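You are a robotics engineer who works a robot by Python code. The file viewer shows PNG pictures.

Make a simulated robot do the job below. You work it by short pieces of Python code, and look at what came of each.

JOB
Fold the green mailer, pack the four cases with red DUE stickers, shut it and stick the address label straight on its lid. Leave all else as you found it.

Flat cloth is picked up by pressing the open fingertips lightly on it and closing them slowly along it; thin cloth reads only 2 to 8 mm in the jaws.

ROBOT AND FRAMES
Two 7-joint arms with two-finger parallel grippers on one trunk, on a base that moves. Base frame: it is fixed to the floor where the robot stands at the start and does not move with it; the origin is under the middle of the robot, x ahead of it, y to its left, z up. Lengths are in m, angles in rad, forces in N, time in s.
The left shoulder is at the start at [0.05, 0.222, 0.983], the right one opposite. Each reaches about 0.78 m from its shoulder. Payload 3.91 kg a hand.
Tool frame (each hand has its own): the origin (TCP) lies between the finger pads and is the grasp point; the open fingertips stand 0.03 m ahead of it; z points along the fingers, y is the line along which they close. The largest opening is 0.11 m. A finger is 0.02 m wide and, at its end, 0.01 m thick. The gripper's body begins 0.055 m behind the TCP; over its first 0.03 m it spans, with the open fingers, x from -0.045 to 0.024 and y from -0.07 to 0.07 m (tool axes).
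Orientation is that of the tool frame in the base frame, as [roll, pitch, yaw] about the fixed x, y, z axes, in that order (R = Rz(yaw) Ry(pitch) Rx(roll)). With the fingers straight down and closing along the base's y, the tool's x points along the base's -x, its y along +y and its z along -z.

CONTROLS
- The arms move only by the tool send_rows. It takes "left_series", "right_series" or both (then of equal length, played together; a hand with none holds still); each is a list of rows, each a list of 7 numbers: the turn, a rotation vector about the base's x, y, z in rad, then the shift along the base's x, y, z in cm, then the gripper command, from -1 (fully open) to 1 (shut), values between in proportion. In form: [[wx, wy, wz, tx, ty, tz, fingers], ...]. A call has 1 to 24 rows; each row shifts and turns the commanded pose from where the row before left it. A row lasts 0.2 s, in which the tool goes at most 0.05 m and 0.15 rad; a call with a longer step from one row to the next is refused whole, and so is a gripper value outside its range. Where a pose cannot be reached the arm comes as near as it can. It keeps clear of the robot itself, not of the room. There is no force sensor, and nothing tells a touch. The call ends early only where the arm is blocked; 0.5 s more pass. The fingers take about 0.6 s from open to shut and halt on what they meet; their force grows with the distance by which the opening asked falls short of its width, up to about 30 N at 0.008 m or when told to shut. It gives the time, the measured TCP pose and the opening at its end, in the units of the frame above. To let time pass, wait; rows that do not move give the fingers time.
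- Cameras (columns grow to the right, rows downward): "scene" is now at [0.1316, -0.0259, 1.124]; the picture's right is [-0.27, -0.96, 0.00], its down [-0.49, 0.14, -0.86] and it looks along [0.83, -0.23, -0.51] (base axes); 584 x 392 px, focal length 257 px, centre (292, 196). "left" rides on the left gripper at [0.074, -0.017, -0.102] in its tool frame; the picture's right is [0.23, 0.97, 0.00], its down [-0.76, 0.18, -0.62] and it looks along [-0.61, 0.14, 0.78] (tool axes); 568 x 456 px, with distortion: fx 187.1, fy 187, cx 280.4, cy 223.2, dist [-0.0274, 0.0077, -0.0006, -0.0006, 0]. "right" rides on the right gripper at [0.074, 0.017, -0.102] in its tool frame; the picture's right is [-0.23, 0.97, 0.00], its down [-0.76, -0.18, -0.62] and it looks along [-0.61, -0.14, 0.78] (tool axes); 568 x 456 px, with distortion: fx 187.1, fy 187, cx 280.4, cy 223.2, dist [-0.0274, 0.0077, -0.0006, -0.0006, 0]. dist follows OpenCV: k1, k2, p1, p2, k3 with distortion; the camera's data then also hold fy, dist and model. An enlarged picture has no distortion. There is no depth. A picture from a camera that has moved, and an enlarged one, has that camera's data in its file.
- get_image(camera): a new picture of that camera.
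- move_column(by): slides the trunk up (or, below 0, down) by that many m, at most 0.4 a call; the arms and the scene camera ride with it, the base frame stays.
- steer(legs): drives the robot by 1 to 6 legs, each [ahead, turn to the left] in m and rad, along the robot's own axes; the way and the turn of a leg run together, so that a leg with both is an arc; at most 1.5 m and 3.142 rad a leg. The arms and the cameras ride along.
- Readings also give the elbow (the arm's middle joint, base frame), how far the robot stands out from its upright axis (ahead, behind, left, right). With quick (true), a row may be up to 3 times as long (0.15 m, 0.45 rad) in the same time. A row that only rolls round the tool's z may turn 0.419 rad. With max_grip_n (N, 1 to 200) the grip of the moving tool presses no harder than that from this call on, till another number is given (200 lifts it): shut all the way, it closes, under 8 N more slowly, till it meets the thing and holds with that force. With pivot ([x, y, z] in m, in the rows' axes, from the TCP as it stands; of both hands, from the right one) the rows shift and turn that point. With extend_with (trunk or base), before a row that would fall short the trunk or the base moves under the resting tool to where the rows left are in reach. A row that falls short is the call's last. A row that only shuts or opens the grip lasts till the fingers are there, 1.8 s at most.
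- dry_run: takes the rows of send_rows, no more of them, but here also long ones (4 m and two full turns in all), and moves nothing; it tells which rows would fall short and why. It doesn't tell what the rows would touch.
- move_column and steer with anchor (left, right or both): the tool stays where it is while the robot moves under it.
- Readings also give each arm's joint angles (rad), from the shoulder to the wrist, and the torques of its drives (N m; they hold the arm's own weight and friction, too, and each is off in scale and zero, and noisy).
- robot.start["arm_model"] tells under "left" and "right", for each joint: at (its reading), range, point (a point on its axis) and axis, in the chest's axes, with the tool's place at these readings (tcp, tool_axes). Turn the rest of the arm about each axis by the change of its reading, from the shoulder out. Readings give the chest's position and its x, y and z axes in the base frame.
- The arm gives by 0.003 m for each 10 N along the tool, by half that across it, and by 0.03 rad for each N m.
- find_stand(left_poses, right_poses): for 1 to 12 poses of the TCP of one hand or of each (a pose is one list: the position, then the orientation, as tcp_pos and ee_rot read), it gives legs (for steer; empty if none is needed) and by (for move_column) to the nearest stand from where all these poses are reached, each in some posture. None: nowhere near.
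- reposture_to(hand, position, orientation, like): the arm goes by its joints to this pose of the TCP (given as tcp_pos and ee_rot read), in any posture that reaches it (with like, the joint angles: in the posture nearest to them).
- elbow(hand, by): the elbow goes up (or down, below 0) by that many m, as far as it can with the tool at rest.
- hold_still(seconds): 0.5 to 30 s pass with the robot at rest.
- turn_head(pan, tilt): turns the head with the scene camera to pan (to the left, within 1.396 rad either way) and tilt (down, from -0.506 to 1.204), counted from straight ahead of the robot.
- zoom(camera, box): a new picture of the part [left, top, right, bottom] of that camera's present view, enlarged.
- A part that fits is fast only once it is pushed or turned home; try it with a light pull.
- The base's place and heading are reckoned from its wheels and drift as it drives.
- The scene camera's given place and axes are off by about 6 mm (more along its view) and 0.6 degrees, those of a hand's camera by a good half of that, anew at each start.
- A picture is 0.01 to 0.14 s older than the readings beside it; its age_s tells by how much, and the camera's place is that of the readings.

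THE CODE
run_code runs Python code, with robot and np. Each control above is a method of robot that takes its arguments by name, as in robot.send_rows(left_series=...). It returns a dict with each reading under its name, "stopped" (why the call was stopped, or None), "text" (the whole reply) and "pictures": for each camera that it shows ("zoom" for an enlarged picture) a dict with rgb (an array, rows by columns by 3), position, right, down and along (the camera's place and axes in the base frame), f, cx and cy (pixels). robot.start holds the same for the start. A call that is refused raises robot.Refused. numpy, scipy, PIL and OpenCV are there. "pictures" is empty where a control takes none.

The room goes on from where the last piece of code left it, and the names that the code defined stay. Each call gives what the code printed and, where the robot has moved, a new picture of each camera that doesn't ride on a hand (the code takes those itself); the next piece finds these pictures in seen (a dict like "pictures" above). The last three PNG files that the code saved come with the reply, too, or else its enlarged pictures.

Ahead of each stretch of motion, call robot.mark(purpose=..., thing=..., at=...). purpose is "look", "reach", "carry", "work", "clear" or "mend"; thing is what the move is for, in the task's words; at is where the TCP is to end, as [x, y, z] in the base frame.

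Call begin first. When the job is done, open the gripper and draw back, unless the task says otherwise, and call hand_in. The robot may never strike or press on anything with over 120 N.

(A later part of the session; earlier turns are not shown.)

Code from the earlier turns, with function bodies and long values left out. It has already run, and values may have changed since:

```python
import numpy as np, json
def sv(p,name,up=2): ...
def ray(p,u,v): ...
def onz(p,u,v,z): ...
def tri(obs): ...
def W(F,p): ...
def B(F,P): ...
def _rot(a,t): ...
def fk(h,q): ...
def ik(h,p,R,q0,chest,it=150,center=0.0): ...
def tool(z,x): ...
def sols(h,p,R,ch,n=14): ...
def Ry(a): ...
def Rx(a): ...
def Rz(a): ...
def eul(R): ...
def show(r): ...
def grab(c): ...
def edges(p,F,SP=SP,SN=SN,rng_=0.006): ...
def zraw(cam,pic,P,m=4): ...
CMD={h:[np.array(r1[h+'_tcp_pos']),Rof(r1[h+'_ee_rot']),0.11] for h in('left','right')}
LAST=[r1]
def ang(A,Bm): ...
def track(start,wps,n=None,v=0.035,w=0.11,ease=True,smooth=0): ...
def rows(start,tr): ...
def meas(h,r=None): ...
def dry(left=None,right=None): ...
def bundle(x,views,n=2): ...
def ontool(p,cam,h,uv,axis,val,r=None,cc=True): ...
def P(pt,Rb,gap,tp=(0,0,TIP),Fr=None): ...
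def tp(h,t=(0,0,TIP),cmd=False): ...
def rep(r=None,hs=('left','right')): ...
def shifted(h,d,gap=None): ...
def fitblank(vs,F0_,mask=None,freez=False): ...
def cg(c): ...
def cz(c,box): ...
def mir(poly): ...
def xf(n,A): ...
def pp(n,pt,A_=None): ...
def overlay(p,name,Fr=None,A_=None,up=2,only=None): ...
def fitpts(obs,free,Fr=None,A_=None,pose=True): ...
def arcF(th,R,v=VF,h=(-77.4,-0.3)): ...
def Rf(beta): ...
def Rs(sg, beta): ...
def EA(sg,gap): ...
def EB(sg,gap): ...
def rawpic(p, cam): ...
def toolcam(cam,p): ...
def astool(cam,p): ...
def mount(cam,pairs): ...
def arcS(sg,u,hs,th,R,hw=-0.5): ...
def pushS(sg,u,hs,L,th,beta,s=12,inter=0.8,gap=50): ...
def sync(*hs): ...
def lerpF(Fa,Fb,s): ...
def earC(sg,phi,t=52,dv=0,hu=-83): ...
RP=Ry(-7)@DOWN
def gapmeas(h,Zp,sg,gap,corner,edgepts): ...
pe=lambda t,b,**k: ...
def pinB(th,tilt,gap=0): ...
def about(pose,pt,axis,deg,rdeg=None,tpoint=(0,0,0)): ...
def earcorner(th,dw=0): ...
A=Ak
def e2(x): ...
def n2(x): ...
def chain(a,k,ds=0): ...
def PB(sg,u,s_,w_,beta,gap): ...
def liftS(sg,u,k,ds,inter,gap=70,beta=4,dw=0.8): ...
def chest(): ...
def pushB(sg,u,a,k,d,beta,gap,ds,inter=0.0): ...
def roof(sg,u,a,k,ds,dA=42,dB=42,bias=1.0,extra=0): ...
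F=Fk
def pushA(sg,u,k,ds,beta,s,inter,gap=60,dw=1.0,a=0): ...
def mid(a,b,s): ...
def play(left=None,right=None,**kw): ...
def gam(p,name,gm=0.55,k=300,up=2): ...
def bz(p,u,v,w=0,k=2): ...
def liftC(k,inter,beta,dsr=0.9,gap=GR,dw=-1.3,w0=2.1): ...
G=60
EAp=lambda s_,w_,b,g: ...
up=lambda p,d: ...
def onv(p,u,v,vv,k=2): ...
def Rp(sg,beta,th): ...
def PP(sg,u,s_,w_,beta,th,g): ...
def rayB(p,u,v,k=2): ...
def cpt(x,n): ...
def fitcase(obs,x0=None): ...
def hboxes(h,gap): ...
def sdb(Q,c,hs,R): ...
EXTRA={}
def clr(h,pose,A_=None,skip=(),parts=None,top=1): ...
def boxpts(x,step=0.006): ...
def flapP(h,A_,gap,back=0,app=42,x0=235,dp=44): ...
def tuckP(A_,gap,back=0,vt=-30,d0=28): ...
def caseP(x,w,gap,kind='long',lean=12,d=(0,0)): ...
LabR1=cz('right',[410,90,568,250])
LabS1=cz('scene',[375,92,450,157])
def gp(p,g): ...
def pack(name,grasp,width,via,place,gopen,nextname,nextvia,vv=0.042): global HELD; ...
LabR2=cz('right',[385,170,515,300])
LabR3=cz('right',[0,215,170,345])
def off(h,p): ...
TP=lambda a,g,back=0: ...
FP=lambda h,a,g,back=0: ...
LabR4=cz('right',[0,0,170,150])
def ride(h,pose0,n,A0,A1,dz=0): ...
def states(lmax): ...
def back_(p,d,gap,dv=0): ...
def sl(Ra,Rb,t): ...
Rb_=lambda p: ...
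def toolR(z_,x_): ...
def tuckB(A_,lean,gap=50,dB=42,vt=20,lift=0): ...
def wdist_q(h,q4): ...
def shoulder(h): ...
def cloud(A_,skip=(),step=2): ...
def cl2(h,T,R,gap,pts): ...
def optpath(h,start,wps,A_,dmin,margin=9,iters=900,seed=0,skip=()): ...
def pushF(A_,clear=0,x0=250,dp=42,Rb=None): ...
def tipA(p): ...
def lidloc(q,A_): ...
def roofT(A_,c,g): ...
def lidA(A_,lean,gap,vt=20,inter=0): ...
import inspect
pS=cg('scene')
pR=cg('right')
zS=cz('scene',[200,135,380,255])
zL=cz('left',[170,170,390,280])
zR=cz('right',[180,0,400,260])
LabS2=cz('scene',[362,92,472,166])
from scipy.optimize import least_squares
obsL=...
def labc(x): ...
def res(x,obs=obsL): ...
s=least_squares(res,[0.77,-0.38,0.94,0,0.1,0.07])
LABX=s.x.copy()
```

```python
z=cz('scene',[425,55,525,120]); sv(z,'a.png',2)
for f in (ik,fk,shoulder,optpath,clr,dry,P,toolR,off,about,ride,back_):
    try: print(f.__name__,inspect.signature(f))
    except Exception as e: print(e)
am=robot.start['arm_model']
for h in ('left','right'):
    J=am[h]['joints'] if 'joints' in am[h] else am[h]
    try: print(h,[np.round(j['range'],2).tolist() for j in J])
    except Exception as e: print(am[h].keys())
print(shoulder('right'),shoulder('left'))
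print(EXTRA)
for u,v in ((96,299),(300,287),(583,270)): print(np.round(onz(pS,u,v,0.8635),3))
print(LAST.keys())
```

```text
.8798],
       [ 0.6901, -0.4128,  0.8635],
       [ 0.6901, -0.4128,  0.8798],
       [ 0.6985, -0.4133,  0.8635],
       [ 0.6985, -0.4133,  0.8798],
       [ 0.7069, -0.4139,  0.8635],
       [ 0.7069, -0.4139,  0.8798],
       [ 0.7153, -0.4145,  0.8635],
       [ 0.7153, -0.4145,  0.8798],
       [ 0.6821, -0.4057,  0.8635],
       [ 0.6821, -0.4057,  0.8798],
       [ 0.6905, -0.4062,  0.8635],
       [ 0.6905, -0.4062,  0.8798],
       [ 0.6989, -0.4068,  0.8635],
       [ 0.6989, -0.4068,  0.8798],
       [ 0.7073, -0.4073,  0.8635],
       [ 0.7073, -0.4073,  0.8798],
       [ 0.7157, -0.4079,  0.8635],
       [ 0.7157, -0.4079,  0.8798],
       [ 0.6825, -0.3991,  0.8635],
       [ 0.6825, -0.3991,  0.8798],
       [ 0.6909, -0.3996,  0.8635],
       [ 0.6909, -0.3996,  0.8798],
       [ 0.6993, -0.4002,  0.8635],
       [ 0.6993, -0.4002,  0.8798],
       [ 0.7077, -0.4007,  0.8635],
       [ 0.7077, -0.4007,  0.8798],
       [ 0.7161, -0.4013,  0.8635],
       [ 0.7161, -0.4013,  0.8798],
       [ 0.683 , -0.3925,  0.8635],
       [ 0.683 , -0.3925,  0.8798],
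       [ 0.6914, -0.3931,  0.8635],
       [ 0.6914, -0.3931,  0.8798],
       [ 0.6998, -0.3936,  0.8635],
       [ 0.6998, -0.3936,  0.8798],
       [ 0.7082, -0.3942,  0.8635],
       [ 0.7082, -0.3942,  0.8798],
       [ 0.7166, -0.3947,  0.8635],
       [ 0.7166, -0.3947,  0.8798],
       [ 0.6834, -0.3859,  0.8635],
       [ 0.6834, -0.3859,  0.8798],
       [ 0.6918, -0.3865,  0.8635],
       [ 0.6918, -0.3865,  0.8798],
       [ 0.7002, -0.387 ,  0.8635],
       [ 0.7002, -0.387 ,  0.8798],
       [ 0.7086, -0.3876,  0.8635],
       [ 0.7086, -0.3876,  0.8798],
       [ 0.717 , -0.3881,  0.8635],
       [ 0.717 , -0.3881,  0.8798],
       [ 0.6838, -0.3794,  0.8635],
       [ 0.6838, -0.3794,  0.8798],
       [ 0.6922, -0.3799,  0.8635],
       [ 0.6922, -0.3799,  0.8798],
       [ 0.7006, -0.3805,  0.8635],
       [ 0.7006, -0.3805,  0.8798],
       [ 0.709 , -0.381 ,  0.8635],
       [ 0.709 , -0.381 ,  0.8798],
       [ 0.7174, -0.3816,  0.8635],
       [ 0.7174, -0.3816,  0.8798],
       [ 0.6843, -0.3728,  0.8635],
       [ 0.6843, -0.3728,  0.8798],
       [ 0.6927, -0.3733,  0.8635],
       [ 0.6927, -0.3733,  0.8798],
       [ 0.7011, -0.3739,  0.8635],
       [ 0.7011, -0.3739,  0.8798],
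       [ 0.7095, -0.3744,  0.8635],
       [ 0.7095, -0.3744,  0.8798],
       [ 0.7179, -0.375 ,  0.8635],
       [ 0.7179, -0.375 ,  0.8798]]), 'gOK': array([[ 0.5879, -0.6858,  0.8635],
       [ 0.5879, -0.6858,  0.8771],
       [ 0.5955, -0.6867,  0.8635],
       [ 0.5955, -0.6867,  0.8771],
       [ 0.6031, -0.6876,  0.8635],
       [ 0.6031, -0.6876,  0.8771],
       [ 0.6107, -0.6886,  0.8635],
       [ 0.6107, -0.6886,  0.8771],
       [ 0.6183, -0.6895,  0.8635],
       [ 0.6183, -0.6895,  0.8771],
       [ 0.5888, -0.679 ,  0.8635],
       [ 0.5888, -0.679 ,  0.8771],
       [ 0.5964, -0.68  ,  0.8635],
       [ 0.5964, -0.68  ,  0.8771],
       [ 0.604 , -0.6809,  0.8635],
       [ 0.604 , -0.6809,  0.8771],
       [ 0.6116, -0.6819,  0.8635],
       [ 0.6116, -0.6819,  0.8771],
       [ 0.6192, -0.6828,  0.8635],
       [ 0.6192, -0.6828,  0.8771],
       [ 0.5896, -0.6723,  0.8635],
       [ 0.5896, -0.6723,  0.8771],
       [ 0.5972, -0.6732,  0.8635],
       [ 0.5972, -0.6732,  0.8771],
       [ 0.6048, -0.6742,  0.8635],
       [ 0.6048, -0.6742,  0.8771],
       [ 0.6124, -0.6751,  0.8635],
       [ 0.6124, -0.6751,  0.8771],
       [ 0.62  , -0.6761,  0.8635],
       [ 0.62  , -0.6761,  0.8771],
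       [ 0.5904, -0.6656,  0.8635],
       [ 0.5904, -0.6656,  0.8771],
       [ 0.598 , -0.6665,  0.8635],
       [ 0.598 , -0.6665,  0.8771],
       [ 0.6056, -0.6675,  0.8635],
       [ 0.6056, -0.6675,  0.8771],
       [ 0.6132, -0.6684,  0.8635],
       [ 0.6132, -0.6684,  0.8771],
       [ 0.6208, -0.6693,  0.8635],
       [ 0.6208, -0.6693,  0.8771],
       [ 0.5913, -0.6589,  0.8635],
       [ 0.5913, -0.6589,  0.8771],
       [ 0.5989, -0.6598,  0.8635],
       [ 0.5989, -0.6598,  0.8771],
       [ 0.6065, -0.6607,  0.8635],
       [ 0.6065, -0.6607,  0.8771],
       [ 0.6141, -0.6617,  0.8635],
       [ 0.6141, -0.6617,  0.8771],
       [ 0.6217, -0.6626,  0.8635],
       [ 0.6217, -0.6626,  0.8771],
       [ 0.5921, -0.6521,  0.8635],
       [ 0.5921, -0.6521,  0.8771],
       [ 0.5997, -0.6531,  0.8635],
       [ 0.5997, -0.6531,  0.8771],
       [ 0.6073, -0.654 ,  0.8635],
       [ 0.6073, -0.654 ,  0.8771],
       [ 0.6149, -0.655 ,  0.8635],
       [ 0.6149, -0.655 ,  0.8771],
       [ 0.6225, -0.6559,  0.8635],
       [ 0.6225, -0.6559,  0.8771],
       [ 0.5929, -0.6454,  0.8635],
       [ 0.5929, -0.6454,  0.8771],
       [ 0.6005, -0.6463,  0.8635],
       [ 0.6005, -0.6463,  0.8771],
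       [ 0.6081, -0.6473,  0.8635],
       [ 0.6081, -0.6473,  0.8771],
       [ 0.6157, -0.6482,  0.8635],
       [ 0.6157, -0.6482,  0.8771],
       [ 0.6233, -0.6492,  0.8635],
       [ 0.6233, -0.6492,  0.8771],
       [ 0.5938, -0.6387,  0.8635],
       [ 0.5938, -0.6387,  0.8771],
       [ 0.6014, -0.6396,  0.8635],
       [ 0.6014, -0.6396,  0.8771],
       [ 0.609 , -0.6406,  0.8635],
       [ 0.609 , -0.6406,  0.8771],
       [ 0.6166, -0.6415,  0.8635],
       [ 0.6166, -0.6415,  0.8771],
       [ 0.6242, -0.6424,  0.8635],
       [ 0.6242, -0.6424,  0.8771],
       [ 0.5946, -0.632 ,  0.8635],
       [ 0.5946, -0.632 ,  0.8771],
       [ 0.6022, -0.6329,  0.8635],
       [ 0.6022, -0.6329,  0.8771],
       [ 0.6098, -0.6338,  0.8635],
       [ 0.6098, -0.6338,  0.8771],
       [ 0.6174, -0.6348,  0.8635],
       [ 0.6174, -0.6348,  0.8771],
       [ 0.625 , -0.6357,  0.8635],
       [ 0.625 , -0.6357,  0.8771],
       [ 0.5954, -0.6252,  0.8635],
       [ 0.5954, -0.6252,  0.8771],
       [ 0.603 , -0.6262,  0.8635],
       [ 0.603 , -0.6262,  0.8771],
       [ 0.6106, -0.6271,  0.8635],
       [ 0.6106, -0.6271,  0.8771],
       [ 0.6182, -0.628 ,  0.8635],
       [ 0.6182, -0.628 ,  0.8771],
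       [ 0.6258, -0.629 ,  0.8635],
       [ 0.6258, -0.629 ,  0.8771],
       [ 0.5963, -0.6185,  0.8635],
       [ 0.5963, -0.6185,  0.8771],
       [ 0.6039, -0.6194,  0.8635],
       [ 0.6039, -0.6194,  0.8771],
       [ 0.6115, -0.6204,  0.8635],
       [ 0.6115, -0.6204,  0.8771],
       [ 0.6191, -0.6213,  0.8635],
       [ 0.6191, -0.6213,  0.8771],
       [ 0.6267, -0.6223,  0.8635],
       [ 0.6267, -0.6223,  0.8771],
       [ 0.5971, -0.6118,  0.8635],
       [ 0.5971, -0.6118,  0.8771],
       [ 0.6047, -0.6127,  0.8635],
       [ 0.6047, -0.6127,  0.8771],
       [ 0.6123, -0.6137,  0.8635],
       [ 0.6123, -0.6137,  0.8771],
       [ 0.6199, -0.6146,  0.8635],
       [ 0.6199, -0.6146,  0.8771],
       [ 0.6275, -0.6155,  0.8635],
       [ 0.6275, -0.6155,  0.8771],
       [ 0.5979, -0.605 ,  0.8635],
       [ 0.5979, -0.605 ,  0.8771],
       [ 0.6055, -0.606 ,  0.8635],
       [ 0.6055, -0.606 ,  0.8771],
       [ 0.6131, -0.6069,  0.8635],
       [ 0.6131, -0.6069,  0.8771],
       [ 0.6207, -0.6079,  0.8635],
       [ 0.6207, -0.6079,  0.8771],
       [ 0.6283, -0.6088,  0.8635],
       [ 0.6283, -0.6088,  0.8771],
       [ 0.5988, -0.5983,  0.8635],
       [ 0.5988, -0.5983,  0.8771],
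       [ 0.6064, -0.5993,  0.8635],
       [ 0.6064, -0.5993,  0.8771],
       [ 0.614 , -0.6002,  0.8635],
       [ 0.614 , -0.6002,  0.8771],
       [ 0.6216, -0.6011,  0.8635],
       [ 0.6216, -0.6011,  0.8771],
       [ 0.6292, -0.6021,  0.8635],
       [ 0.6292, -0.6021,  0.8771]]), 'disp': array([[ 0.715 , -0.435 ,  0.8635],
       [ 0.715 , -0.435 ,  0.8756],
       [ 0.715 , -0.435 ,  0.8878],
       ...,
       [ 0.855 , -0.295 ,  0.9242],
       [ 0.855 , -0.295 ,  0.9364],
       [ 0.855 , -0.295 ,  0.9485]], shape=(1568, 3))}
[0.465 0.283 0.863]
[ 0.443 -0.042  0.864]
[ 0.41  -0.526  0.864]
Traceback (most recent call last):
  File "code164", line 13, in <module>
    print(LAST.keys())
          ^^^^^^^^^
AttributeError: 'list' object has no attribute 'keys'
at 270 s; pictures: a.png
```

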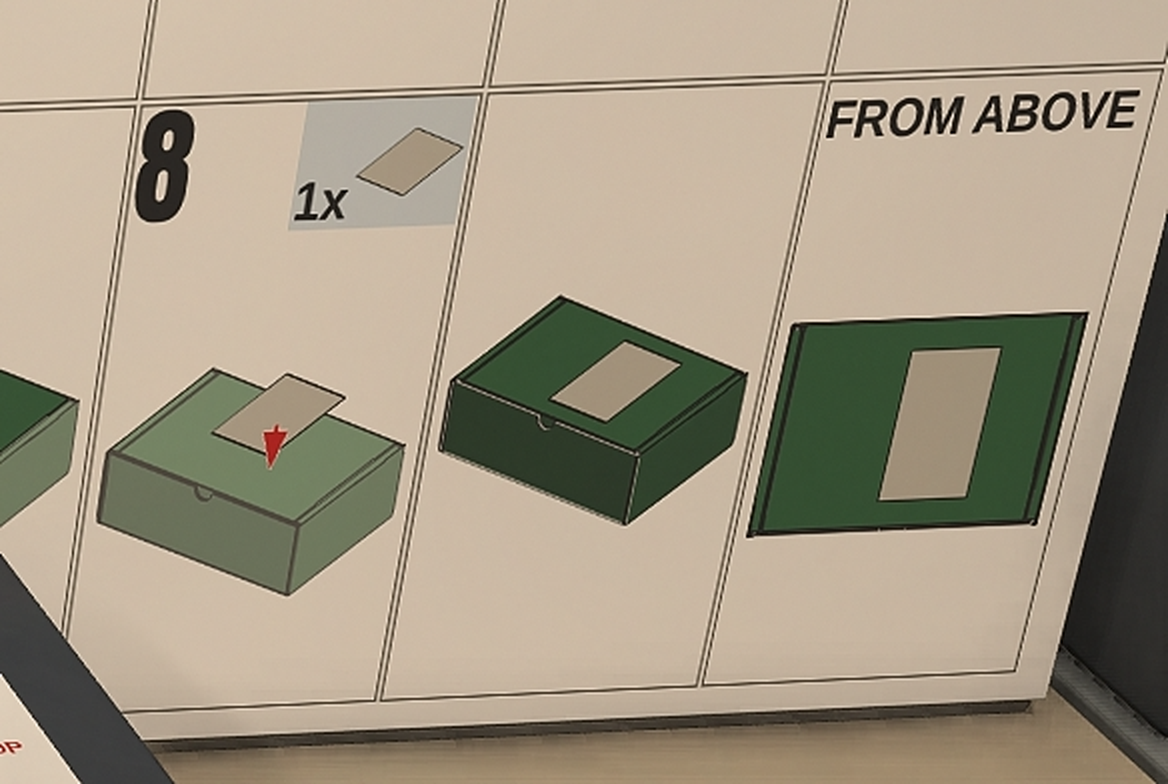

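```python
import cv2
src=np.float32([[792,324],[1088,313],[1036,524],[749,536]])
dst=np.float32([[83,126],[83,-126],[-83,-126],[-83,126]])
Hh=cv2.getPerspectiveTransform(src,dst)
q=cv2.perspectiveTransform(np.float32([[[912,351],[1001,347],[968,497],[878,501]]]),Hh)[0]
print(q,q.mean(0))
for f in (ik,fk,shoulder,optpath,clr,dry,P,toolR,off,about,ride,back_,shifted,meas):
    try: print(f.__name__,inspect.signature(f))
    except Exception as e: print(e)
am=robot.start['arm_model']
print(str(am['right'])[:1500])
print(shoulder('right'),shoulder('left'))
print(type(LAST),len(LAST), type(LAST[0]), list(LAST[0].keys()) if isinstance(LAST[0],dict) else '')
```

```text
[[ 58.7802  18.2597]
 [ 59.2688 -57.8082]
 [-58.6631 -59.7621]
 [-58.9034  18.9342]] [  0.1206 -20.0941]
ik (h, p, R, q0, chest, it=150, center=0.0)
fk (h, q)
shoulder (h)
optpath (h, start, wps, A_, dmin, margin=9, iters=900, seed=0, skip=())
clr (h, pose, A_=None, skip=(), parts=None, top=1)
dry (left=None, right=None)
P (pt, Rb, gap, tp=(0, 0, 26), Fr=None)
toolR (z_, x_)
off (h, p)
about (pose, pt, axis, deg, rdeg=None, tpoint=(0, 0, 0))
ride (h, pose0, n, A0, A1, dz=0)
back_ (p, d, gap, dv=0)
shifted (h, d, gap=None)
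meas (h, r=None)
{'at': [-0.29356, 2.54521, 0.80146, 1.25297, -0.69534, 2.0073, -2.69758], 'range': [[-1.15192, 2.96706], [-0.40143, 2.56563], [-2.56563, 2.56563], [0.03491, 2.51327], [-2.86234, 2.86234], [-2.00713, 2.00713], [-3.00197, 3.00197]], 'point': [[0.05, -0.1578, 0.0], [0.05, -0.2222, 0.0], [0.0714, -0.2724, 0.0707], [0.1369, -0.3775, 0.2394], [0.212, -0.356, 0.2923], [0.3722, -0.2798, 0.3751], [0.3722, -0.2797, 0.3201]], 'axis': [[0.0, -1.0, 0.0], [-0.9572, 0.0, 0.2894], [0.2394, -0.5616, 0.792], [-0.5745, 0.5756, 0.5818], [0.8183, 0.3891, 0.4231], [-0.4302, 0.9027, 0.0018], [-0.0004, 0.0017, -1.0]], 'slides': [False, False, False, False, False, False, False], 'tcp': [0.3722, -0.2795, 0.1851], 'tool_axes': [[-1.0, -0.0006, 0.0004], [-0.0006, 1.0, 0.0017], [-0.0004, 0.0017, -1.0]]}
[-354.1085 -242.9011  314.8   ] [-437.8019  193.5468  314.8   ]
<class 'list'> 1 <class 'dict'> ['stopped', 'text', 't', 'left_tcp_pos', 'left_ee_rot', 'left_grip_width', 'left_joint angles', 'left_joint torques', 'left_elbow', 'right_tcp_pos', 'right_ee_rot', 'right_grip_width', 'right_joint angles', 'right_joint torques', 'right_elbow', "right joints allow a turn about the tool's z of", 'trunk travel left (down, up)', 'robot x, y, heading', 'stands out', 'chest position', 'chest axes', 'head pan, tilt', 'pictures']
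at 270 s; pictures: none, as the robot has not moved
```

```python
r=LAST[0]
qR=np.array(r['right_joint angles']); ch=np.array(r['chest position']); print(qR,ch,r['trunk travel left (down, up)'],r['right_elbow'],r['stands out'],r['robot x, y, heading'])
print(ik('right',CMD['right'][0],CMD['right'][1],qR,ch))
print(fk('right',qR))
yawL=LABX[3]
def Rzw(a): return np.array([[np.cos(a),-np.sin(a),0],[np.sin(a),np.cos(a),0],[0,0,1]])
def Rlev(yaw,pitch):
    t=np.radians(pitch)
    z=np.array([np.cos(t),0,-np.sin(t)]); x=np.array([0,-1.,0]); y=np.cross(z,x)
    return Rzw(yaw)@np.c_[x,y,z]
print(Rlev(0,0))
C=labc(LABX); fm=(C['FL']+C['FR'])/2; dL=Rzw(yawL)[:,0]
tipG=fm+dL*0.018
RG=Rlev(yawL,3); G=[tipG-RG[:,2]*0.026,RG,0.03]
RP=Rlev(F['th'],8); tipP=W(F,np.array([-35,-20,86])/1000); PP=[tipP-RP[:,2]*0.026,RP,0.0]
for dz in (0,-0.05,-0.1,-0.15):
    for nm,p in (('G',G),('P',PP)):
        o=ik('right',p[0],p[1],qR,ch+[0,0,dz],it=400,center=0.0)
        print(dz,nm,[np.round(x,3) for x in o])
```

```text
[ 2.072  0.124 -2.217  1.916  1.737 -0.937  0.239] [0.1676 0.0011 1.1809] [-0.424, 0.059] [0.4843, -0.2426, 1.3137] [0.536, 0.293, 0.459, 0.309] [0.1667, -0.0038, 0.002]
Traceback (most recent call last):
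  File "code166", line 3, in <module>
    print(ik('right',CMD['right'][0],CMD['right'][1],qR,ch))
          ~~^^^^^^^^^^^^^^^^^^^^^^^^^^^^^^^^^^^^^^^^^^^^^^^
  File "code8", line 15, in ik
    c,hd=chest; Rc=Rot.from_euler('z',hd).as_matrix(); p=Rc.T@(np.array(p)-c); R=Rc.T@R
    ^^^^
ValueError: too many values to unpack (expected 2)
at 270 s; pictures: none, as the robot has not moved
```

```python
hd=0.002
print(ik('right',CMD['right'][0],CMD['right'][1],qR,(ch,hd)))
yawL=LABX[3]
def Rzw(a): return np.array([[np.cos(a),-np.sin(a),0],[np.sin(a),np.cos(a),0],[0,0,1]])
def Rlev(yaw,pitch):
    t=np.radians(pitch)
    z=np.array([np.cos(t),0,-np.sin(t)]); x=np.array([0,-1.,0]); y=np.cross(z,x)
    return Rzw(yaw)@np.c_[x,y,z]
print(Rlev(0,0))
C=labc(LABX); fm=(C['FL']+C['FR'])/2; dL=Rzw(yawL)[:,0]
tipG=fm+dL*0.018
RG=Rlev(yawL,3); G=[tipG-RG[:,2]*0.026,RG,0.03]
RP=Rlev(F['th'],8); tipP=W(F,np.array([-35,-20,86])/1000); PP=[tipP-RP[:,2]*0.026,RP,0.0]
for dz in (0,-0.05,-0.1,-0.15):
    for nm,p in (('G',G),('P',PP)):
        o=ik('right',p[0],p[1],qR,(ch+[0,0,dz],hd),it=400,center=0.0)
        print(dz,nm,[np.round(x,3) for x in o])
o=fk('right',qR); print(len(o),[np.shape(x) for x in o])
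```

```text
(array([ 2.0664,  0.1305, -2.2199,  1.9122,  1.7424, -0.938 ,  0.2267]), np.float64(4.3285447492455224e-05), array([ 0.4852, -0.2434,  1.3116]))
[[ 0.  0.  1.]
 [-1.  0.  0.]
 [ 0. -1.  0.]]
0 G [array([ 1.655,  1.012, -2.566,  1.825, -0.714, -1.169,  0.978]), np.float64(0.0), array([ 0.386, -0.467,  1.178])]
0 P [array([ 1.828, -0.393, -2.566,  2.14 ,  0.772, -1.962,  1.437]), np.float64(0.0), array([ 0.484, -0.096,  1.234])]
-0.05 G [array([ 1.822,  1.121, -2.566,  1.946, -0.658, -1.067,  0.849]), np.float64(0.0), array([ 0.358, -0.484,  1.149])]
-0.05 P [array([ 2.06 , -0.401, -2.466,  2.255,  0.887, -1.873,  1.445]), np.float64(0.0), array([ 0.463, -0.093,  1.244])]
-0.1 G [array([ 1.998,  1.218, -2.566,  2.041, -0.551, -0.96 ,  0.699]), np.float64(0.0), array([ 0.328, -0.496,  1.113])]
-0.1 P [array([ 2.334, -0.401, -2.366,  2.341,  1.003, -1.719,  1.43 ]), np.float64(0.0), array([ 0.422, -0.091,  1.256])]
-0.15 G [array([ 2.181,  1.293, -2.566,  2.107, -0.386, -0.863,  0.523]), np.float64(0.0), array([ 0.304, -0.504,  1.07 ])]
-0.15 P [array([ 2.603, -0.355, -2.279,  2.396,  1.095, -1.543,  1.358]), np.float64(0.0), array([ 0.369, -0.103,  1.259])]
4 [(3,), (3, 3), (6, 7), (7, 3)]
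at 270 s; pictures: none, as the robot has not moved
```

```python
rngR=np.array(am['right']['range'])
def marg(q,h='right'):
    rg=np.array(am[h]['range']); return np.minimum(q-rg[:,0],rg[:,1]-q).min()
def sols(h,p,chest,n=60,seed=0):
    rs=np.random.RandomState(seed); rg=np.array(am[h]['range']); out=[]
    for i in range(n):
        q0=rg[:,0]+(rg[:,1]-rg[:,0])*rs.rand(7)
        q,e,el=ik(h,p[0],p[1],q0,chest,it=200)
        if e<1e-3: out.append((marg(q,h),q,el))
    out.sort(key=lambda x:-x[0]); return out
for dz in (0,-0.1):
  for nm,p in (('G',G),('P',PP)):
    S=sols('right',p,(ch+[0,0,dz],hd))
    print(dz,nm,len(S))
    for m,q,el in S[:14]: print('  ',round(m,2),np.round(q,2),np.round(el,3))
```

```text
0 G 37
   0.69 [-0.05  0.66 -0.12  1.82 -0.53 -0.34 -0.4 ] [ 0.227 -0.401  0.943]
   0.69 [-0.06  0.42  0.07  1.82  0.07 -0.28 -1.21] [ 0.223 -0.343  0.909]
   0.69 [ 0.9   1.21 -1.57  1.82 -0.84 -0.89  0.65] [ 0.316 -0.492  1.103]
   0.69 [-0.05  0.37  0.11  1.82  0.2  -0.28 -1.39] [ 0.224 -0.331  0.904]
   0.69 [ 0.88  1.21 -1.54  1.82 -0.84 -0.89  0.65] [ 0.315 -0.492  1.101]
   0.69 [-0.04  0.29  0.17  1.82  0.39 -0.31 -1.66] [ 0.227 -0.31   0.896]
   0.69 [ 0.01  0.86 -0.33  1.82 -0.77 -0.47  0.03] [ 0.24  -0.441  0.981]
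   0.69 [ 0.02  0.87 -0.35  1.82 -0.78 -0.48  0.05] [ 0.241 -0.444  0.984]
   0.69 [ 0.77  1.2  -1.42  1.82 -0.85 -0.86  0.61] [ 0.309 -0.491  1.093]
   0.69 [ 0.11  0.98 -0.52  1.82 -0.84 -0.57  0.23] [ 0.255 -0.463  1.011]
   0.64 [-0.03  0.23  0.21  1.82  0.52 -0.33 -1.83] [ 0.23  -0.294  0.892]
   0.58 [-0.01  0.18  0.26  1.82  0.61 -0.37 -1.99] [ 0.234 -0.278  0.889]
   0.53 [ 0.96  1.2  -1.64  1.83  2.31  0.91 -2.47] [ 0.32  -0.492  1.108]
   0.49 [ 0.82  1.2  -1.47  1.83  2.3   0.87 -2.51] [ 0.311 -0.491  1.096]
0 P 20
   0.37 [ 0.26  0.31 -1.24  2.14 -1.06 -1.61 -0.34] [ 0.3   -0.293  0.903]
   0.37 [-0.23  0.01 -0.82  2.14 -1.32 -1.06 -0.56] [ 0.164 -0.209  0.888]
   0.37 [-0.26 -0.03 -0.79  2.14 -1.34 -1.01 -0.57] [ 0.154 -0.199  0.89 ]
   0.37 [-0.26 -0.03 -0.79  2.14 -1.34 -1.01 -0.57] [ 0.154 -0.199  0.89 ]
   0.37 [-0.2   0.03 -0.84  2.14  1.84  1.1   2.59] [ 0.172 -0.216  0.886]
   0.36 [-0.28 -0.04 -0.78  2.14  1.79  0.99  2.56] [ 0.15  -0.195  0.892]
   0.33 [-0.01  0.18 -1.    2.14  1.93  1.33  2.67] [ 0.225 -0.257  0.885]
   0.19 [ 0.52  0.36 -1.47  2.14 -0.91 -1.82 -0.2 ] [ 0.363 -0.307  0.935]
   0.17 [ 0.55  0.36 -1.5   2.14 -0.89 -1.84 -0.18] [ 0.368 -0.307  0.938]
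   0.1 [-0.5  -0.3  -0.62  2.14 -1.48 -0.64 -0.66] [ 0.098 -0.122  0.927]
   0.09 [-0.51 -0.31 -0.61  2.14 -1.48 -0.63 -0.66] [ 0.097 -0.119  0.928]
   0.09 [ 0.66  0.36 -1.59  2.14 -0.82 -1.92 -0.11] [ 0.392 -0.308  0.955]
   0.01 [ 1.82 -0.38 -2.56  2.14 -2.38  1.97 -1.72] [ 0.486 -0.1    1.231]
   0.0 [ 1.79 -0.34 -2.54  2.14 -2.43  2.01 -1.76] [ 0.492 -0.111  1.225]
-0.1 G 41
   0.47 [ 0.1   0.25  0.27  2.04  0.4  -0.68 -1.68] [ 0.267 -0.3    0.797]
   0.47 [ 0.09  0.28  0.25  2.04  0.38 -0.67 -1.63] [ 0.264 -0.309  0.8  ]
   0.47 [ 0.08  0.35  0.21  2.04  0.34 -0.64 -1.53] [ 0.26  -0.326  0.805]
   0.47 [ 0.06  0.46  0.15  2.04  0.25 -0.61 -1.33] [ 0.253 -0.356  0.817]
   0.47 [ 0.04  0.63  0.05  2.04  0.09 -0.58 -1.02] [ 0.247 -0.397  0.842]
   0.47 [ 0.04  0.84 -0.09  2.04 -0.11 -0.58 -0.63] [ 0.247 -0.441  0.881]
   0.47 [ 0.09  1.01 -0.25  2.04 -0.27 -0.62 -0.31] [ 0.253 -0.471  0.922]
   0.47 [ 0.11  1.05 -0.29  2.04 -0.3  -0.63 -0.24] [ 0.255 -0.476  0.931]
   0.47 [ 0.26  1.2  -0.53  2.04 -0.41 -0.69  0.01] [ 0.266 -0.494  0.972]
   0.47 [ 0.27  1.2  -0.54  2.04 -0.41 -0.69  0.02] [ 0.266 -0.495  0.973]
   0.47 [ 0.89  1.35 -1.28  2.04 -0.5  -0.79  0.33] [ 0.288 -0.507  1.032]
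   0.47 [ 0.86  1.35 -1.25  2.04 -0.5  -0.79  0.32] [ 0.287 -0.507  1.031]
   0.47 [ 0.49  1.29 -0.83  2.04 -0.46 -0.74  0.18] [ 0.276 -0.503  1.003]
   0.22 [ 0.3  -0.18  0.58  2.04  0.55 -0.91 -2.3 ] [ 0.32  -0.177  0.804]
-0.1 P 29
   0.17 [-0.09 -0.14 -0.88  2.34 -1.19 -1.24 -0.96] [ 0.204 -0.165  0.788]
   0.17 [-0.12 -0.16 -0.87  2.34 -1.2  -1.21 -0.97] [ 0.197 -0.159  0.79 ]
   0.17 [-0.15 -0.18 -0.85  2.34 -1.21 -1.17 -0.99] [ 0.188 -0.152  0.792]
   0.17 [-0.18 -0.22 -0.84  2.34  1.92  1.12  2.14] [ 0.178 -0.143  0.796]
   0.17 [ 0.4   0.17 -1.16  2.34  2.17  1.77  2.46] [ 0.341 -0.254  0.811]
   0.15 [-0.23 -0.25 -0.82  2.34 -1.23 -1.07 -1.03] [ 0.167 -0.132  0.801]
   0.14 [-0.23 -0.26 -0.82  2.34 -1.24 -1.06 -1.03] [ 0.165 -0.13   0.802]
   0.12 [ 0.54  0.22 -1.26  2.34 -0.9  -1.89 -0.59] [ 0.374 -0.268  0.831]
   0.11 [ 2.21 -0.29 -2.33  2.34 -2.22  1.85 -1.81] [ 0.451 -0.122  1.238]
   0.07 [ 0.6   0.24 -1.3   2.34 -0.86 -1.94 -0.55] [ 0.388 -0.273  0.841]
   0.04 [-0.34 -0.36 -0.79  2.34  1.88  0.92  2.06] [ 0.14  -0.104  0.818]
   0.04 [-0.34 -0.36 -0.79  2.34 -1.26 -0.92 -1.09] [ 0.14  -0.104  0.818]
   0.02 [-0.37 -0.38 -0.78  2.34 -1.27 -0.89 -1.1 ] [ 0.134 -0.097  0.823]
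   0.0 [-0.39 -0.4  -0.78  2.34 -1.27 -0.86 -1.11] [ 0.13  -0.092  0.827]
at 270 s; pictures: none, as the robot has not moved
```

```python
def labposes(psi,pitchG=3,pitchP=8,depth=16,uc=4,vc=-20):
    # label frame: x along its length (away), y left, z up; origin at middle of near edge
    Rl=Rzw(yawL)
    Rrel=Rlev(np.radians(psi),0)
    tipG=fm+Rl@np.array([depth/1000,0,0])
    RG=Rl@Ry(pitchG)@Rrel
    G=[tipG-RG[:,2]*0.026,RG,0.03]
    Rp=F['R']@Ry(pitchP)
    far=W(F,np.array([uc+57.5,vc,72.5])/1000)
    tipP=far-Rp[:,0]*(115-depth)/1000
    RP=Rp@Rrel
    return G,[tipP-RP[:,2]*0.026,RP,0.0]
print(Ry(10)@np.array([1,0,0]))
for psi in (20,30,40):
  G,PP=labposes(psi)
  for nm,p in (('G',G),('P',PP)):
    S=[s for s in sols('right',p,(ch,hd),n=70) if abs(s[1][4])<1.7 and s[1][5]<0.3]
    S.sort(key=lambda s:-s[2][2])
    print(psi,nm,len(S))
    for m,q,el in S[::max(1,len(S)//7)]: print('  ',round(m,2),np.round(q,2),np.round(el,3))
```

```text
[ 0.9848  0.     -0.1736]
20 G 20
   0.0 [ 1.67  0.09  2.57  1.66 -0.4  -1.74  2.11] [ 0.514 -0.259  1.192]
   0.85 [ 0.89  1.29 -1.54  1.66 -1.54 -0.58  1.33] [ 0.297 -0.501  1.117]
   0.85 [ 0.13  1.13 -0.55  1.66  1.22  0.27 -1.69] [ 0.254 -0.486  1.048]
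   0.85 [ 0.06  1.07 -0.42  1.66  1.03  0.21 -1.56] [ 0.246 -0.478  1.032]
   0.85 [-0.01  0.96 -0.26  1.66  0.41  0.13 -1.04] [ 0.237 -0.463  1.007]
   0.0 [ 0.91 -0.34  1.57  1.66  0.58 -1.66  3.  ] [ 0.445 -0.14   1.005]
   0.85 [-0.02  0.94 -0.23  1.66  0.24  0.12 -0.88] [ 0.235 -0.459  1.003]
   0.85 [-0.04  0.87 -0.14  1.66 -0.49  0.13 -0.22] [ 0.231 -0.446  0.985]
   0.0 [ 0.53 -0.25  1.11  1.66  0.91 -1.4  -3.  ] [ 0.375 -0.163  0.934]
   0.11 [ 0.38 -0.16  0.9   1.66  1.05 -1.24 -2.89] [ 0.339 -0.19   0.91 ]
20 P 18
   0.21 [ 0.95  0.61 -1.9   2.3  -0.7  -1.66  0.17] [ 0.422 -0.375  1.027]
   0.21 [ 0.75  0.65 -1.7   2.3  -0.77 -1.54  0.05] [ 0.387 -0.384  0.996]
   0.0 [-0.63 -0.4  -0.34  2.3   0.05 -0.35 -2.1 ] [ 0.073 -0.099  0.951]
   0.0 [-0.63 -0.4  -0.35  2.3   0.05 -0.35 -2.09] [ 0.073 -0.099  0.95 ]
   0.09 [-0.59 -0.31 -0.38  2.3  -0.18 -0.36 -1.8 ] [ 0.076 -0.124  0.937]
   0.13 [-0.58 -0.28 -0.39  2.3  -0.26 -0.37 -1.7 ] [ 0.078 -0.133  0.933]
   0.21 [-0.53 -0.16 -0.44  2.3  -0.5  -0.41 -1.39] [ 0.086 -0.164  0.919]
   0.21 [-0.17  0.35 -0.79  2.3  -0.92 -0.87 -0.57] [ 0.184 -0.31   0.898]
   0.21 [-0.31  0.19 -0.65  2.3  -0.87 -0.7  -0.76] [ 0.142 -0.266  0.896]
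30 G 10
   0.0 [ 1.65  0.2   2.57  1.53 -0.63 -1.77  2.12] [ 0.508 -0.29   1.188]
   0.0 [ 1.65  1.14 -2.57  1.53 -1.65 -0.88  1.71] [ 0.355 -0.486  1.175]
   0.13 [ 1.07 -0.2   1.76  1.53  0.35 -1.88  2.86] [ 0.476 -0.18   1.037]
   0.13 [ 1.06 -0.2   1.74  1.53  0.37 -1.87  2.87] [ 0.474 -0.179  1.034]
   0.0 [ 0.92 -0.21  1.56  1.53  0.55 -1.81  3.  ] [ 0.453 -0.177  1.003]
   0.0 [ 0.92 -0.21  1.56  1.53  0.55 -1.81  3.  ] [ 0.453 -0.177  1.003]
   0.0 [ 0.56 -0.12  1.09  1.53  0.97 -1.55 -3.  ] [ 0.383 -0.201  0.933]
   0.0 [ 0.56 -0.12  1.09  1.53  0.97 -1.55 -3.  ] [ 0.383 -0.201  0.933]
   0.01 [ 0.54 -0.12  1.07  1.53  0.99 -1.53 -2.99] [ 0.379 -0.204  0.93 ]
   0.19 [ 0.12  0.35  0.42  1.53  1.62 -0.91 -2.82] [ 0.27  -0.33   0.908]
30 P 20
   0.18 [ 1.41  0.53 -2.38  2.33 -0.61 -1.66  0.57] [ 0.477 -0.358  1.124]
   0.18 [ 0.89  0.78 -1.83  2.33 -0.78 -1.34  0.19] [ 0.391 -0.416  1.035]
   0.18 [ 0.68  0.8  -1.61  2.33 -0.81 -1.23  0.08] [ 0.357 -0.42   1.008]
   0.0 [-0.58 -0.4  -0.19  2.33  0.57 -0.57 -2.5 ] [ 0.085 -0.101  0.942]
   0.0 [-0.58 -0.4  -0.19  2.33  0.57 -0.57 -2.5 ] [ 0.085 -0.101  0.942]
   0.07 [-0.57 -0.33 -0.22  2.33  0.5  -0.53 -2.38] [ 0.084 -0.12   0.934]
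   0.18 [-0.09  0.55 -0.79  2.33 -0.76 -0.75 -0.48] [ 0.208 -0.365  0.92 ]
   0.18 [-0.5  -0.09 -0.33  2.33  0.12 -0.45 -1.85] [ 0.094 -0.189  0.912]
   0.18 [-0.45  0.03 -0.38  2.33 -0.09 -0.45 -1.56] [ 0.104 -0.222  0.905]
   0.18 [-0.45  0.05 -0.39  2.33 -0.12 -0.45 -1.51] [ 0.106 -0.227  0.904]
40 G 9
   0.0 [ 1.62  0.28  2.57  1.35 -0.82 -1.8   2.16] [ 0.501 -0.314  1.177]
   0.04 [ 1.02 -0.09  1.67  1.35  0.37 -1.97  2.9 ] [ 0.472 -0.214  1.024]
   0.04 [ 1.02 -0.09  1.66  1.35  0.37 -1.97  2.9 ] [ 0.472 -0.214  1.024]
   0.0 [ 0.92 -0.09  1.52  1.35  0.53 -1.92  3.  ] [ 0.456 -0.214  1.001]
   0.0 [ 0.55  0.03  1.01  1.35  1.09 -1.63 -3.  ] [ 0.384 -0.245  0.934]
   0.0 [ 0.55  0.03  1.01  1.35  1.09 -1.63 -3.  ] [ 0.384 -0.245  0.934]
   0.0 [ 0.55  0.03  1.01  1.35  1.09 -1.63 -3.  ] [ 0.384 -0.245  0.934]
   0.04 [ 0.48  0.08  0.89  1.35  1.21 -1.55 -2.96] [ 0.365 -0.261  0.924]
   0.09 [ 0.23  0.39  0.44  1.35  1.69 -1.15 -2.91] [ 0.298 -0.341  0.92 ]
40 P 23
   0.08 [ 1.5   0.63 -2.49  2.32 -0.77 -1.43  0.67] [ 0.465 -0.385  1.147]
   0.19 [ 0.92  0.91 -1.83  2.32 -0.86 -1.05  0.3 ] [ 0.373 -0.444  1.058]
   0.19 [ 0.06  0.78 -0.89  2.32 -0.7  -0.62 -0.26] [ 0.244 -0.419  0.96 ]
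   0.0 [-0.49 -0.4  -0.04  2.32  0.83 -0.83 -2.64] [ 0.106 -0.104  0.93 ]
   0.0 [ 2.97  2.56  2.53  2.32 -0.43 -0.47 -0.71] [ 0.19  -0.376  0.927]
   0.19 [-0.28  0.43 -0.47  2.32 -0.12 -0.42 -1.14] [ 0.159 -0.336  0.912]
   0.19 [-0.33  0.32 -0.4   2.32  0.1  -0.42 -1.42] [ 0.142 -0.309  0.906]
   0.19 [-0.42  0.07 -0.25  2.32  0.53 -0.51 -2.02] [ 0.114 -0.236  0.902]
at 270 s; pictures: none, as the robot has not moved
```

```python
A.update(lid=94,tuck=83,duL=89,duR=89)
psi=25
G,PP=labposes(psi)
G[2]=0.028
preG=[G[0]-np.array([np.cos(yawL+np.radians(psi)),np.sin(yawL+np.radians(psi)),0])*0.045+[0,0,0.002],G[1],0.028]
S0=CMD['right']
w1=[S0[0]+np.array([0,-0.004,0.045]),S0[1],0.085]
w2=[np.array([0.565,-0.13,1.04]),sl(S0[1],G[1],0.25),0.06]
w3=[np.array([0.60,-0.28,1.02]),sl(S0[1],G[1],0.7),0.04]
w4=[preG[0]+np.array([-0.015,0.01,0.025]),sl(S0[1],G[1],0.97),0.028]
trA=track(S0,[w1],n=3)
trB=track(w1,[w2,w3,w4,preG],v=0.04,w=0.12,smooth=2)
print(len(trA),len(trB))
print(dry(right=trA+trB))
for p in trB: print(np.round(B(F,p[0])*1000), clr('right',p))
```

```text
3 14
every row is in reach
None
[-57.  -6. 141.] [(36.1, 'f+', 'front')]
[-48. -32. 151.] [(39.6, 'f+', 'front')]
[-38. -62. 161.] [(47.4, 'f+', 'lid')]
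[-27. -92. 168.] [(52.3, 'f+', 'siR')]
[ -16. -120.  169.] [(50.8, 'f+', 'stR')]
[  -4. -146.  166.] [(51.0, 'f+', 'stR')]
[   7. -171.  162.] [(58.4, 'f+', 'stR')]
[  19. -197.  158.] [(73.5, 'f+', 'soR')]
[  32. -222.  151.] [(91.3, 'f+', 'soR')]
[  47. -247.  140.] [(89.5, 'f+', 'disp')]
[  63. -271.  125.] [(71.7, 'f+', 'disp')]
[  80. -291.  108.] [(48.7, 'palm', 'table')]
[  94. -306.   92.] [(27.7, 'palm', 'table')]
[ 106. -315.   76.] [(10.5, 'palm', 'table')]
at 270 s; pictures: scene
```

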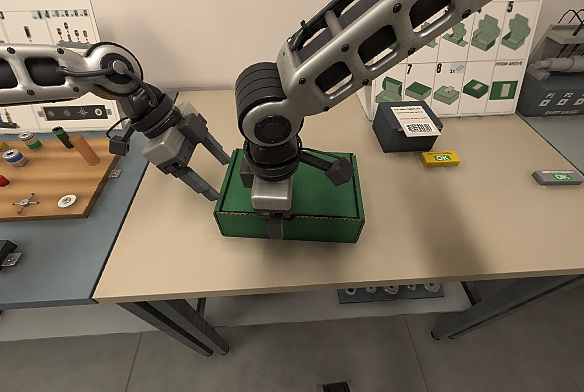

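```python
Gu=[G[0]+np.array([-0.02,0,0.035]),G[1],0.0]
mid=[np.array([0.62,-0.25,0.985]),sl(G[1],PP[1],0.5),0.0]
Pu=up(PP,20)
Pb=[PP[0]-F['R'][:,0]*0.035+[0,0,0.004],PP[1],0.006]
dry(right=[w1]+trB[1::2]+[G,Gu,mid,Pu,PP,Pb])
print(np.round(B(F,PP[0])*1000,1),clr('right',PP,top=4))
print(np.round(Rb_(CMD['left']),3))
RLv=Rx(-6)@toolR([0,0,-1],[0,1,0]); print(np.round(RLv,3))
Lw=P((48,55,125),RLv,0); Lp=P((48,-20,72),RLv,0)
L1=shifted('left',(0,8,25),70)
dry(left=[L1,Lw,P((48,-20,100),RLv,0),Lp,P((0,-20,100),RLv,80),P((0,-20,70),RLv,80)])
print(LAST[0]['left_elbow'])
```

```text
every row is in reach
[-59.9 -31.   89.6] [(2.1, 'F+', 'lid'), (3.2, 'F+', 'tuck'), (3.6, 'f+', 'lid'), (4.4, 'F+', 'front')]
[[-0.     1.     0.   ]
 [ 0.883  0.    -0.469]
 [-0.469  0.    -0.883]]
[[ 0.     1.     0.   ]
 [ 0.995  0.    -0.105]
 [-0.105  0.    -0.995]]
every row is in reach
[0.467, 0.3885, 1.2041]
at 270 s; pictures: scene
```

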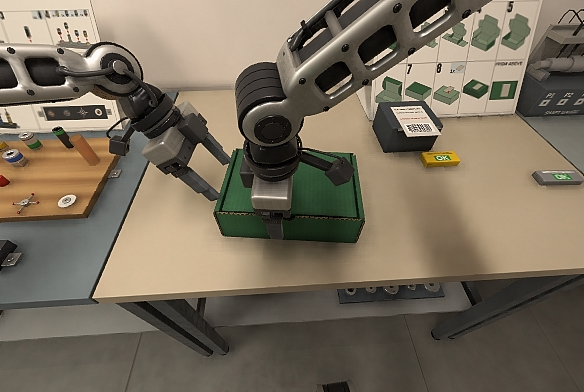

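```python
robot.mark(purpose='clear',thing='mailer lid',at=[float(x) for x in trB[2][0]])
play(right=trA+trB[:3])
zS2=cz('scene',[200,135,380,255]); sv(zS2,'a.png',2)
zL2=cz('left',[170,170,390,280]); sv(zL2,'b.png',2)
pR=cg('right'); sv(pR,'c.png',2)
```

```text
Traceback (most recent call last):
  File "code172", line 2, in <module>
    play(right=trA+trB[:3])
    ~~~~^^^^^^^^^^^^^^^^^^^
  File "code75", line 11, in play
    out[h]+=[mid(prev[h],trs[h][i],(j+1)/m) for j in range(m)]; prev[h]=trs[h][i]
             ~~~^^^^^^^^^^^^^^^^^^^^^^^^^^^
TypeError: 'list' object is not callable
at 270 s; pictures: none, as the robot has not moved
```

```python
def mid(a,b,t): return [a[0]+(b[0]-a[0])*t, sl(a[1],b[1],t), a[2]+(b[2]-a[2])*t]
import types,dis
mine={'G','PP','res','s','q','C','S','r','o','z','hd','ch','am','fm','dL','RG','RP','w1','w2','w3','w4','S0','Lw','Lp','L1','Gu','Pu','Pb','src','dst','Hh','marg','sols','psi','mid','m','el','p','nm','f','h','J','k','v','u','dz','n','trA','trB','preG','RLv','qR','labc','Rzw','Rlev','tipG','tipP','rngR','pS','pL','pR','zS','zL','zR'}
def gl(code):
    out={i.argval for i in dis.get_instructions(code) if i.opname=='LOAD_GLOBAL'}
    for c in code.co_consts:
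        if isinstance(c,types.CodeType): out|=gl(c)
    return out
for n_ in 'play track dry rows shifted gp up off about sync meas tp rep clr optpath shoulder ik fk cg cz sv gam overlay ray proj onz tri bz onv rayB orthoF pp fitpts P W B sl Rb_ toolR'.split():
    x=gl(globals()[n_].__code__)&mine
    if x: print(n_,x)
print([ (i.opname,i.argval) for i in dis.get_instructions(play.__code__) if i.opname in('LOAD_CONST','LOAD_GLOBAL')])
```

```text
play {'mid'}
[('LOAD_CONST', 'left'), ('LOAD_CONST', 'right'), ('LOAD_GLOBAL', 'list'), ('LOAD_GLOBAL', 'max'), ('LOAD_CONST', <code object <genexpr> at 0x7f381087e930, file "code75", line 5>), ('LOAD_CONST', -1), ('LOAD_GLOBAL', 'len'), ('LOAD_GLOBAL', 'CMD'), ('LOAD_GLOBAL', 'range'), ('LOAD_GLOBAL', 'int'), ('LOAD_GLOBAL', 'np'), ('LOAD_GLOBAL', 'max'), ('LOAD_CONST', <code object <genexpr> at 0x7f3810bed620, file "code75", line 9>), ('LOAD_GLOBAL', 'range'), ('LOAD_GLOBAL', 'mid'), ('LOAD_CONST', 1), ('LOAD_GLOBAL', '_play'), ('LOAD_CONST', ())]
at 270 s; pictures: none, as the robot has not moved
```

```python
robot.mark(purpose='clear',thing='mailer lid',at=[float(x) for x in trB[2][0]])
play(right=trA+trB[:3])
zS2=cz('scene',[200,135,380,255]); sv(zS2,'a.png',2)
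zL2=cz('left',[170,170,390,280]); sv(zL2,'b.png',2)
pR=cg('right'); sv(pR,'c.png',2)
```

```text
left tip [ -1.8 132.2  70. ] err [-1.9  1.5  3.9] rot [-0.5 -0.1  0.4] w 0.0801 q [ 1.69  0.65 -1.93  1.58 -1.03  0.99  2.1 ] tq [10.47, -0.95, 4.08, -0.66, -0.17, -0.21, -0.07]
right tip [-28.2 -59.9 139.8] err [-0.1 -0.6  2.3] rot [ 0.3  0.3 -0.1] w 0.066 q [ 2.3   0.5  -2.24  2.24  1.46 -0.97  0.23] tq [8.53, 0.89, 2.88, -3.33, -0.33, -0.14, -0.13]
  t 272.3 stopped None chest [0.169, 0.0003, 1.183]
at 272 s; pictures: scene, a.png, b.png, c.png
```

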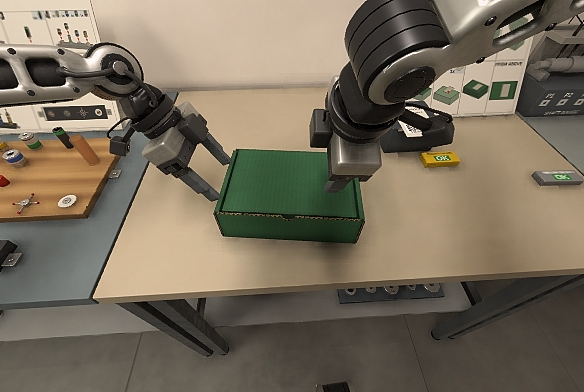

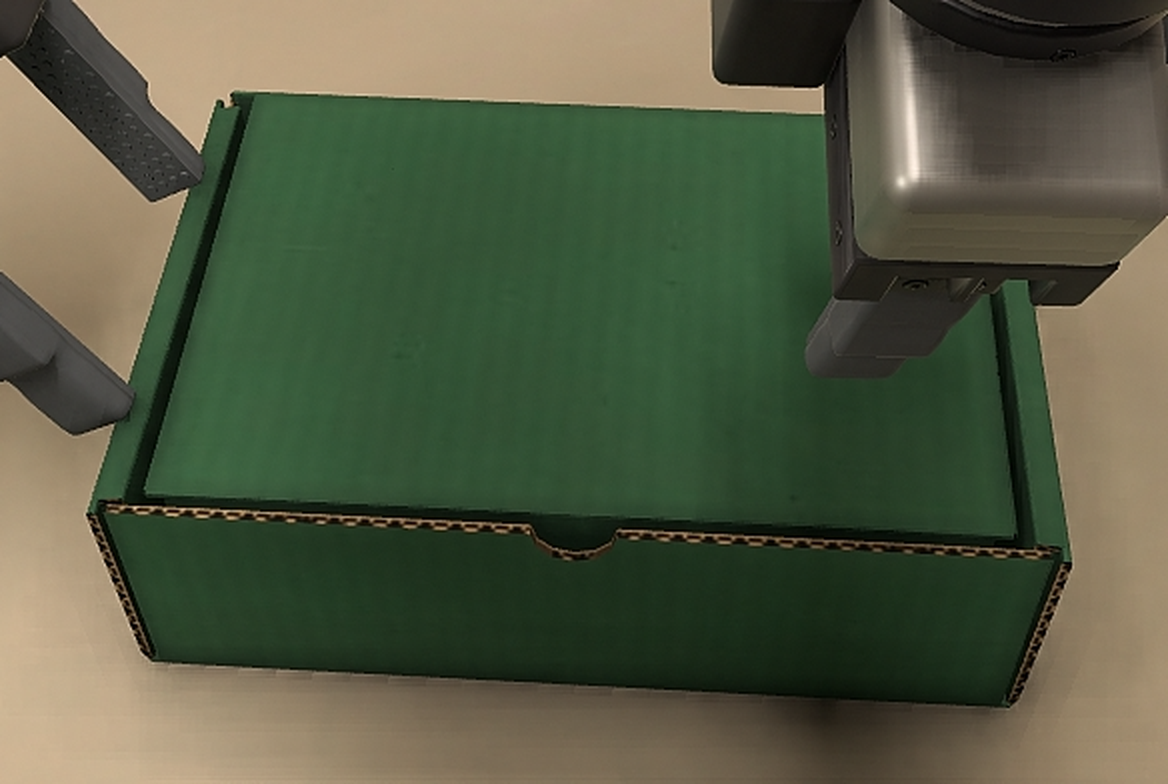

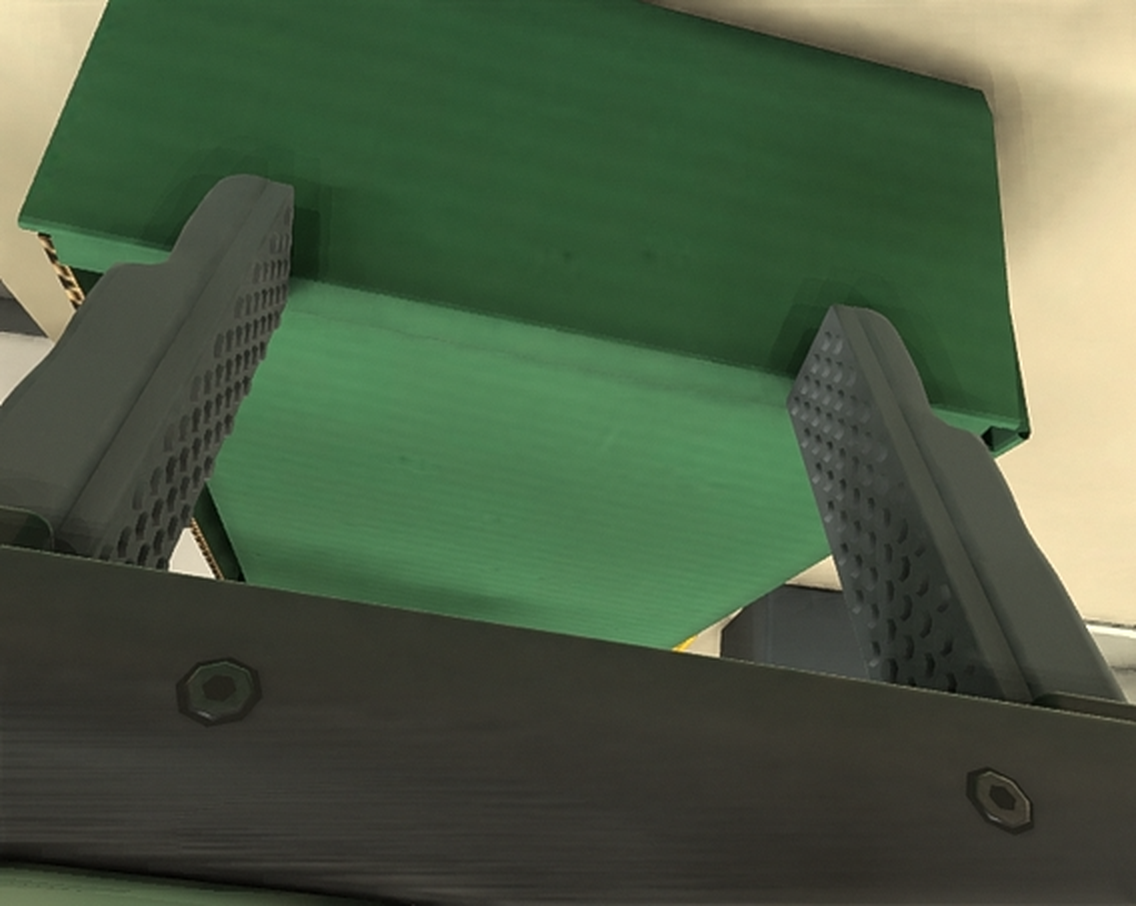

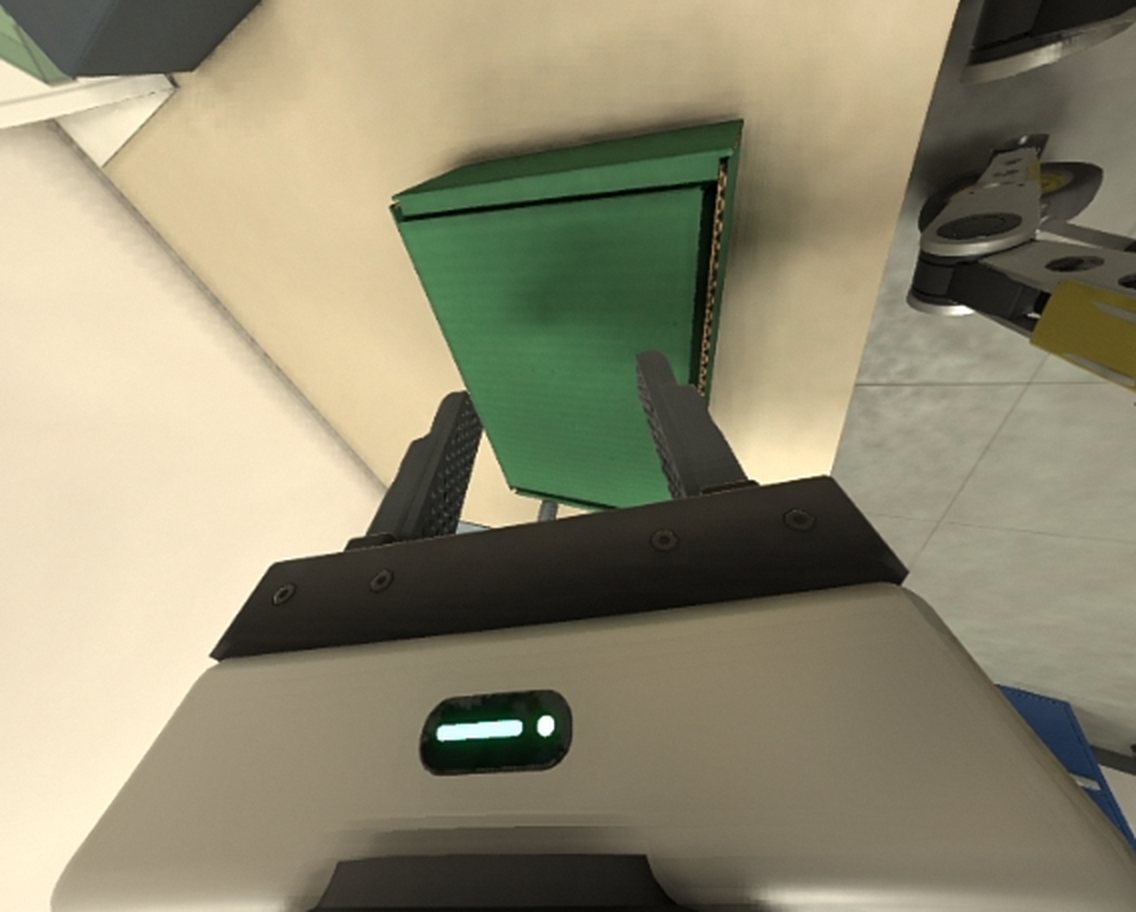

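```python
trB2=track(CMD['right'],trB[3:],v=0.04,w=0.12)
L1=shifted('left',(0,3,22),78)
L2=P((18,105,118),sl(Rb_(CMD['left']),RLv,0.45),45)
trL=track(CMD['left'],[L1,L2,Lw],n=10,smooth=1)
print(len(trB2),[clr('left',p)[0] for p in trL[:5]])
robot.mark(purpose='reach',thing='address label',at=[float(x) for x in G[0]])
play(left=trL,right=trB2)
print(LAST[0]['right_elbow'])
pR=cg('right'); sv(pR,'a.png',2)
pL=cg('left'); sv(pL,'b.png',2)
z=cz('scene',[362,92,492,200]); sv(z,'c.png',2)
```

```text
12 [(5.6, 'f+', 'stL'), (15.1, 'f+', 'soL'), (21.9, 'f+', 'stL'), (28.7, 'f+', 'stL'), (36.0, 'f+', 'stL')]
 left tip [ 45.4  57.1 126.1] err [-2.7  2.2  1. ] rot [-0.3 -0.1  0.2] w 0.0 q [ 1.89  0.15 -2.    1.26 -1.06  1.25  2.36] tq [14.17, 1.35, 4.87, -2.09, 0.07, -0.11, -0.08]
right tip [ 128.3 -300.2   75.4] err [0.2 0.7 0.9] rot [0.3 0.  0.2] w 0.0285 q [ 1.34  1.4  -2.12  1.71 -1.73 -0.72  1.57] tq [6.89, 3.46, 3.34, 1.28, 0.04, -0.96, -0.17]
  t 275.6 stopped None chest [0.1689, 0.0001, 1.1801]
[0.2842, -0.5105, 1.1567]
at 276 s; pictures: scene, a.png, b.png, c.png
```

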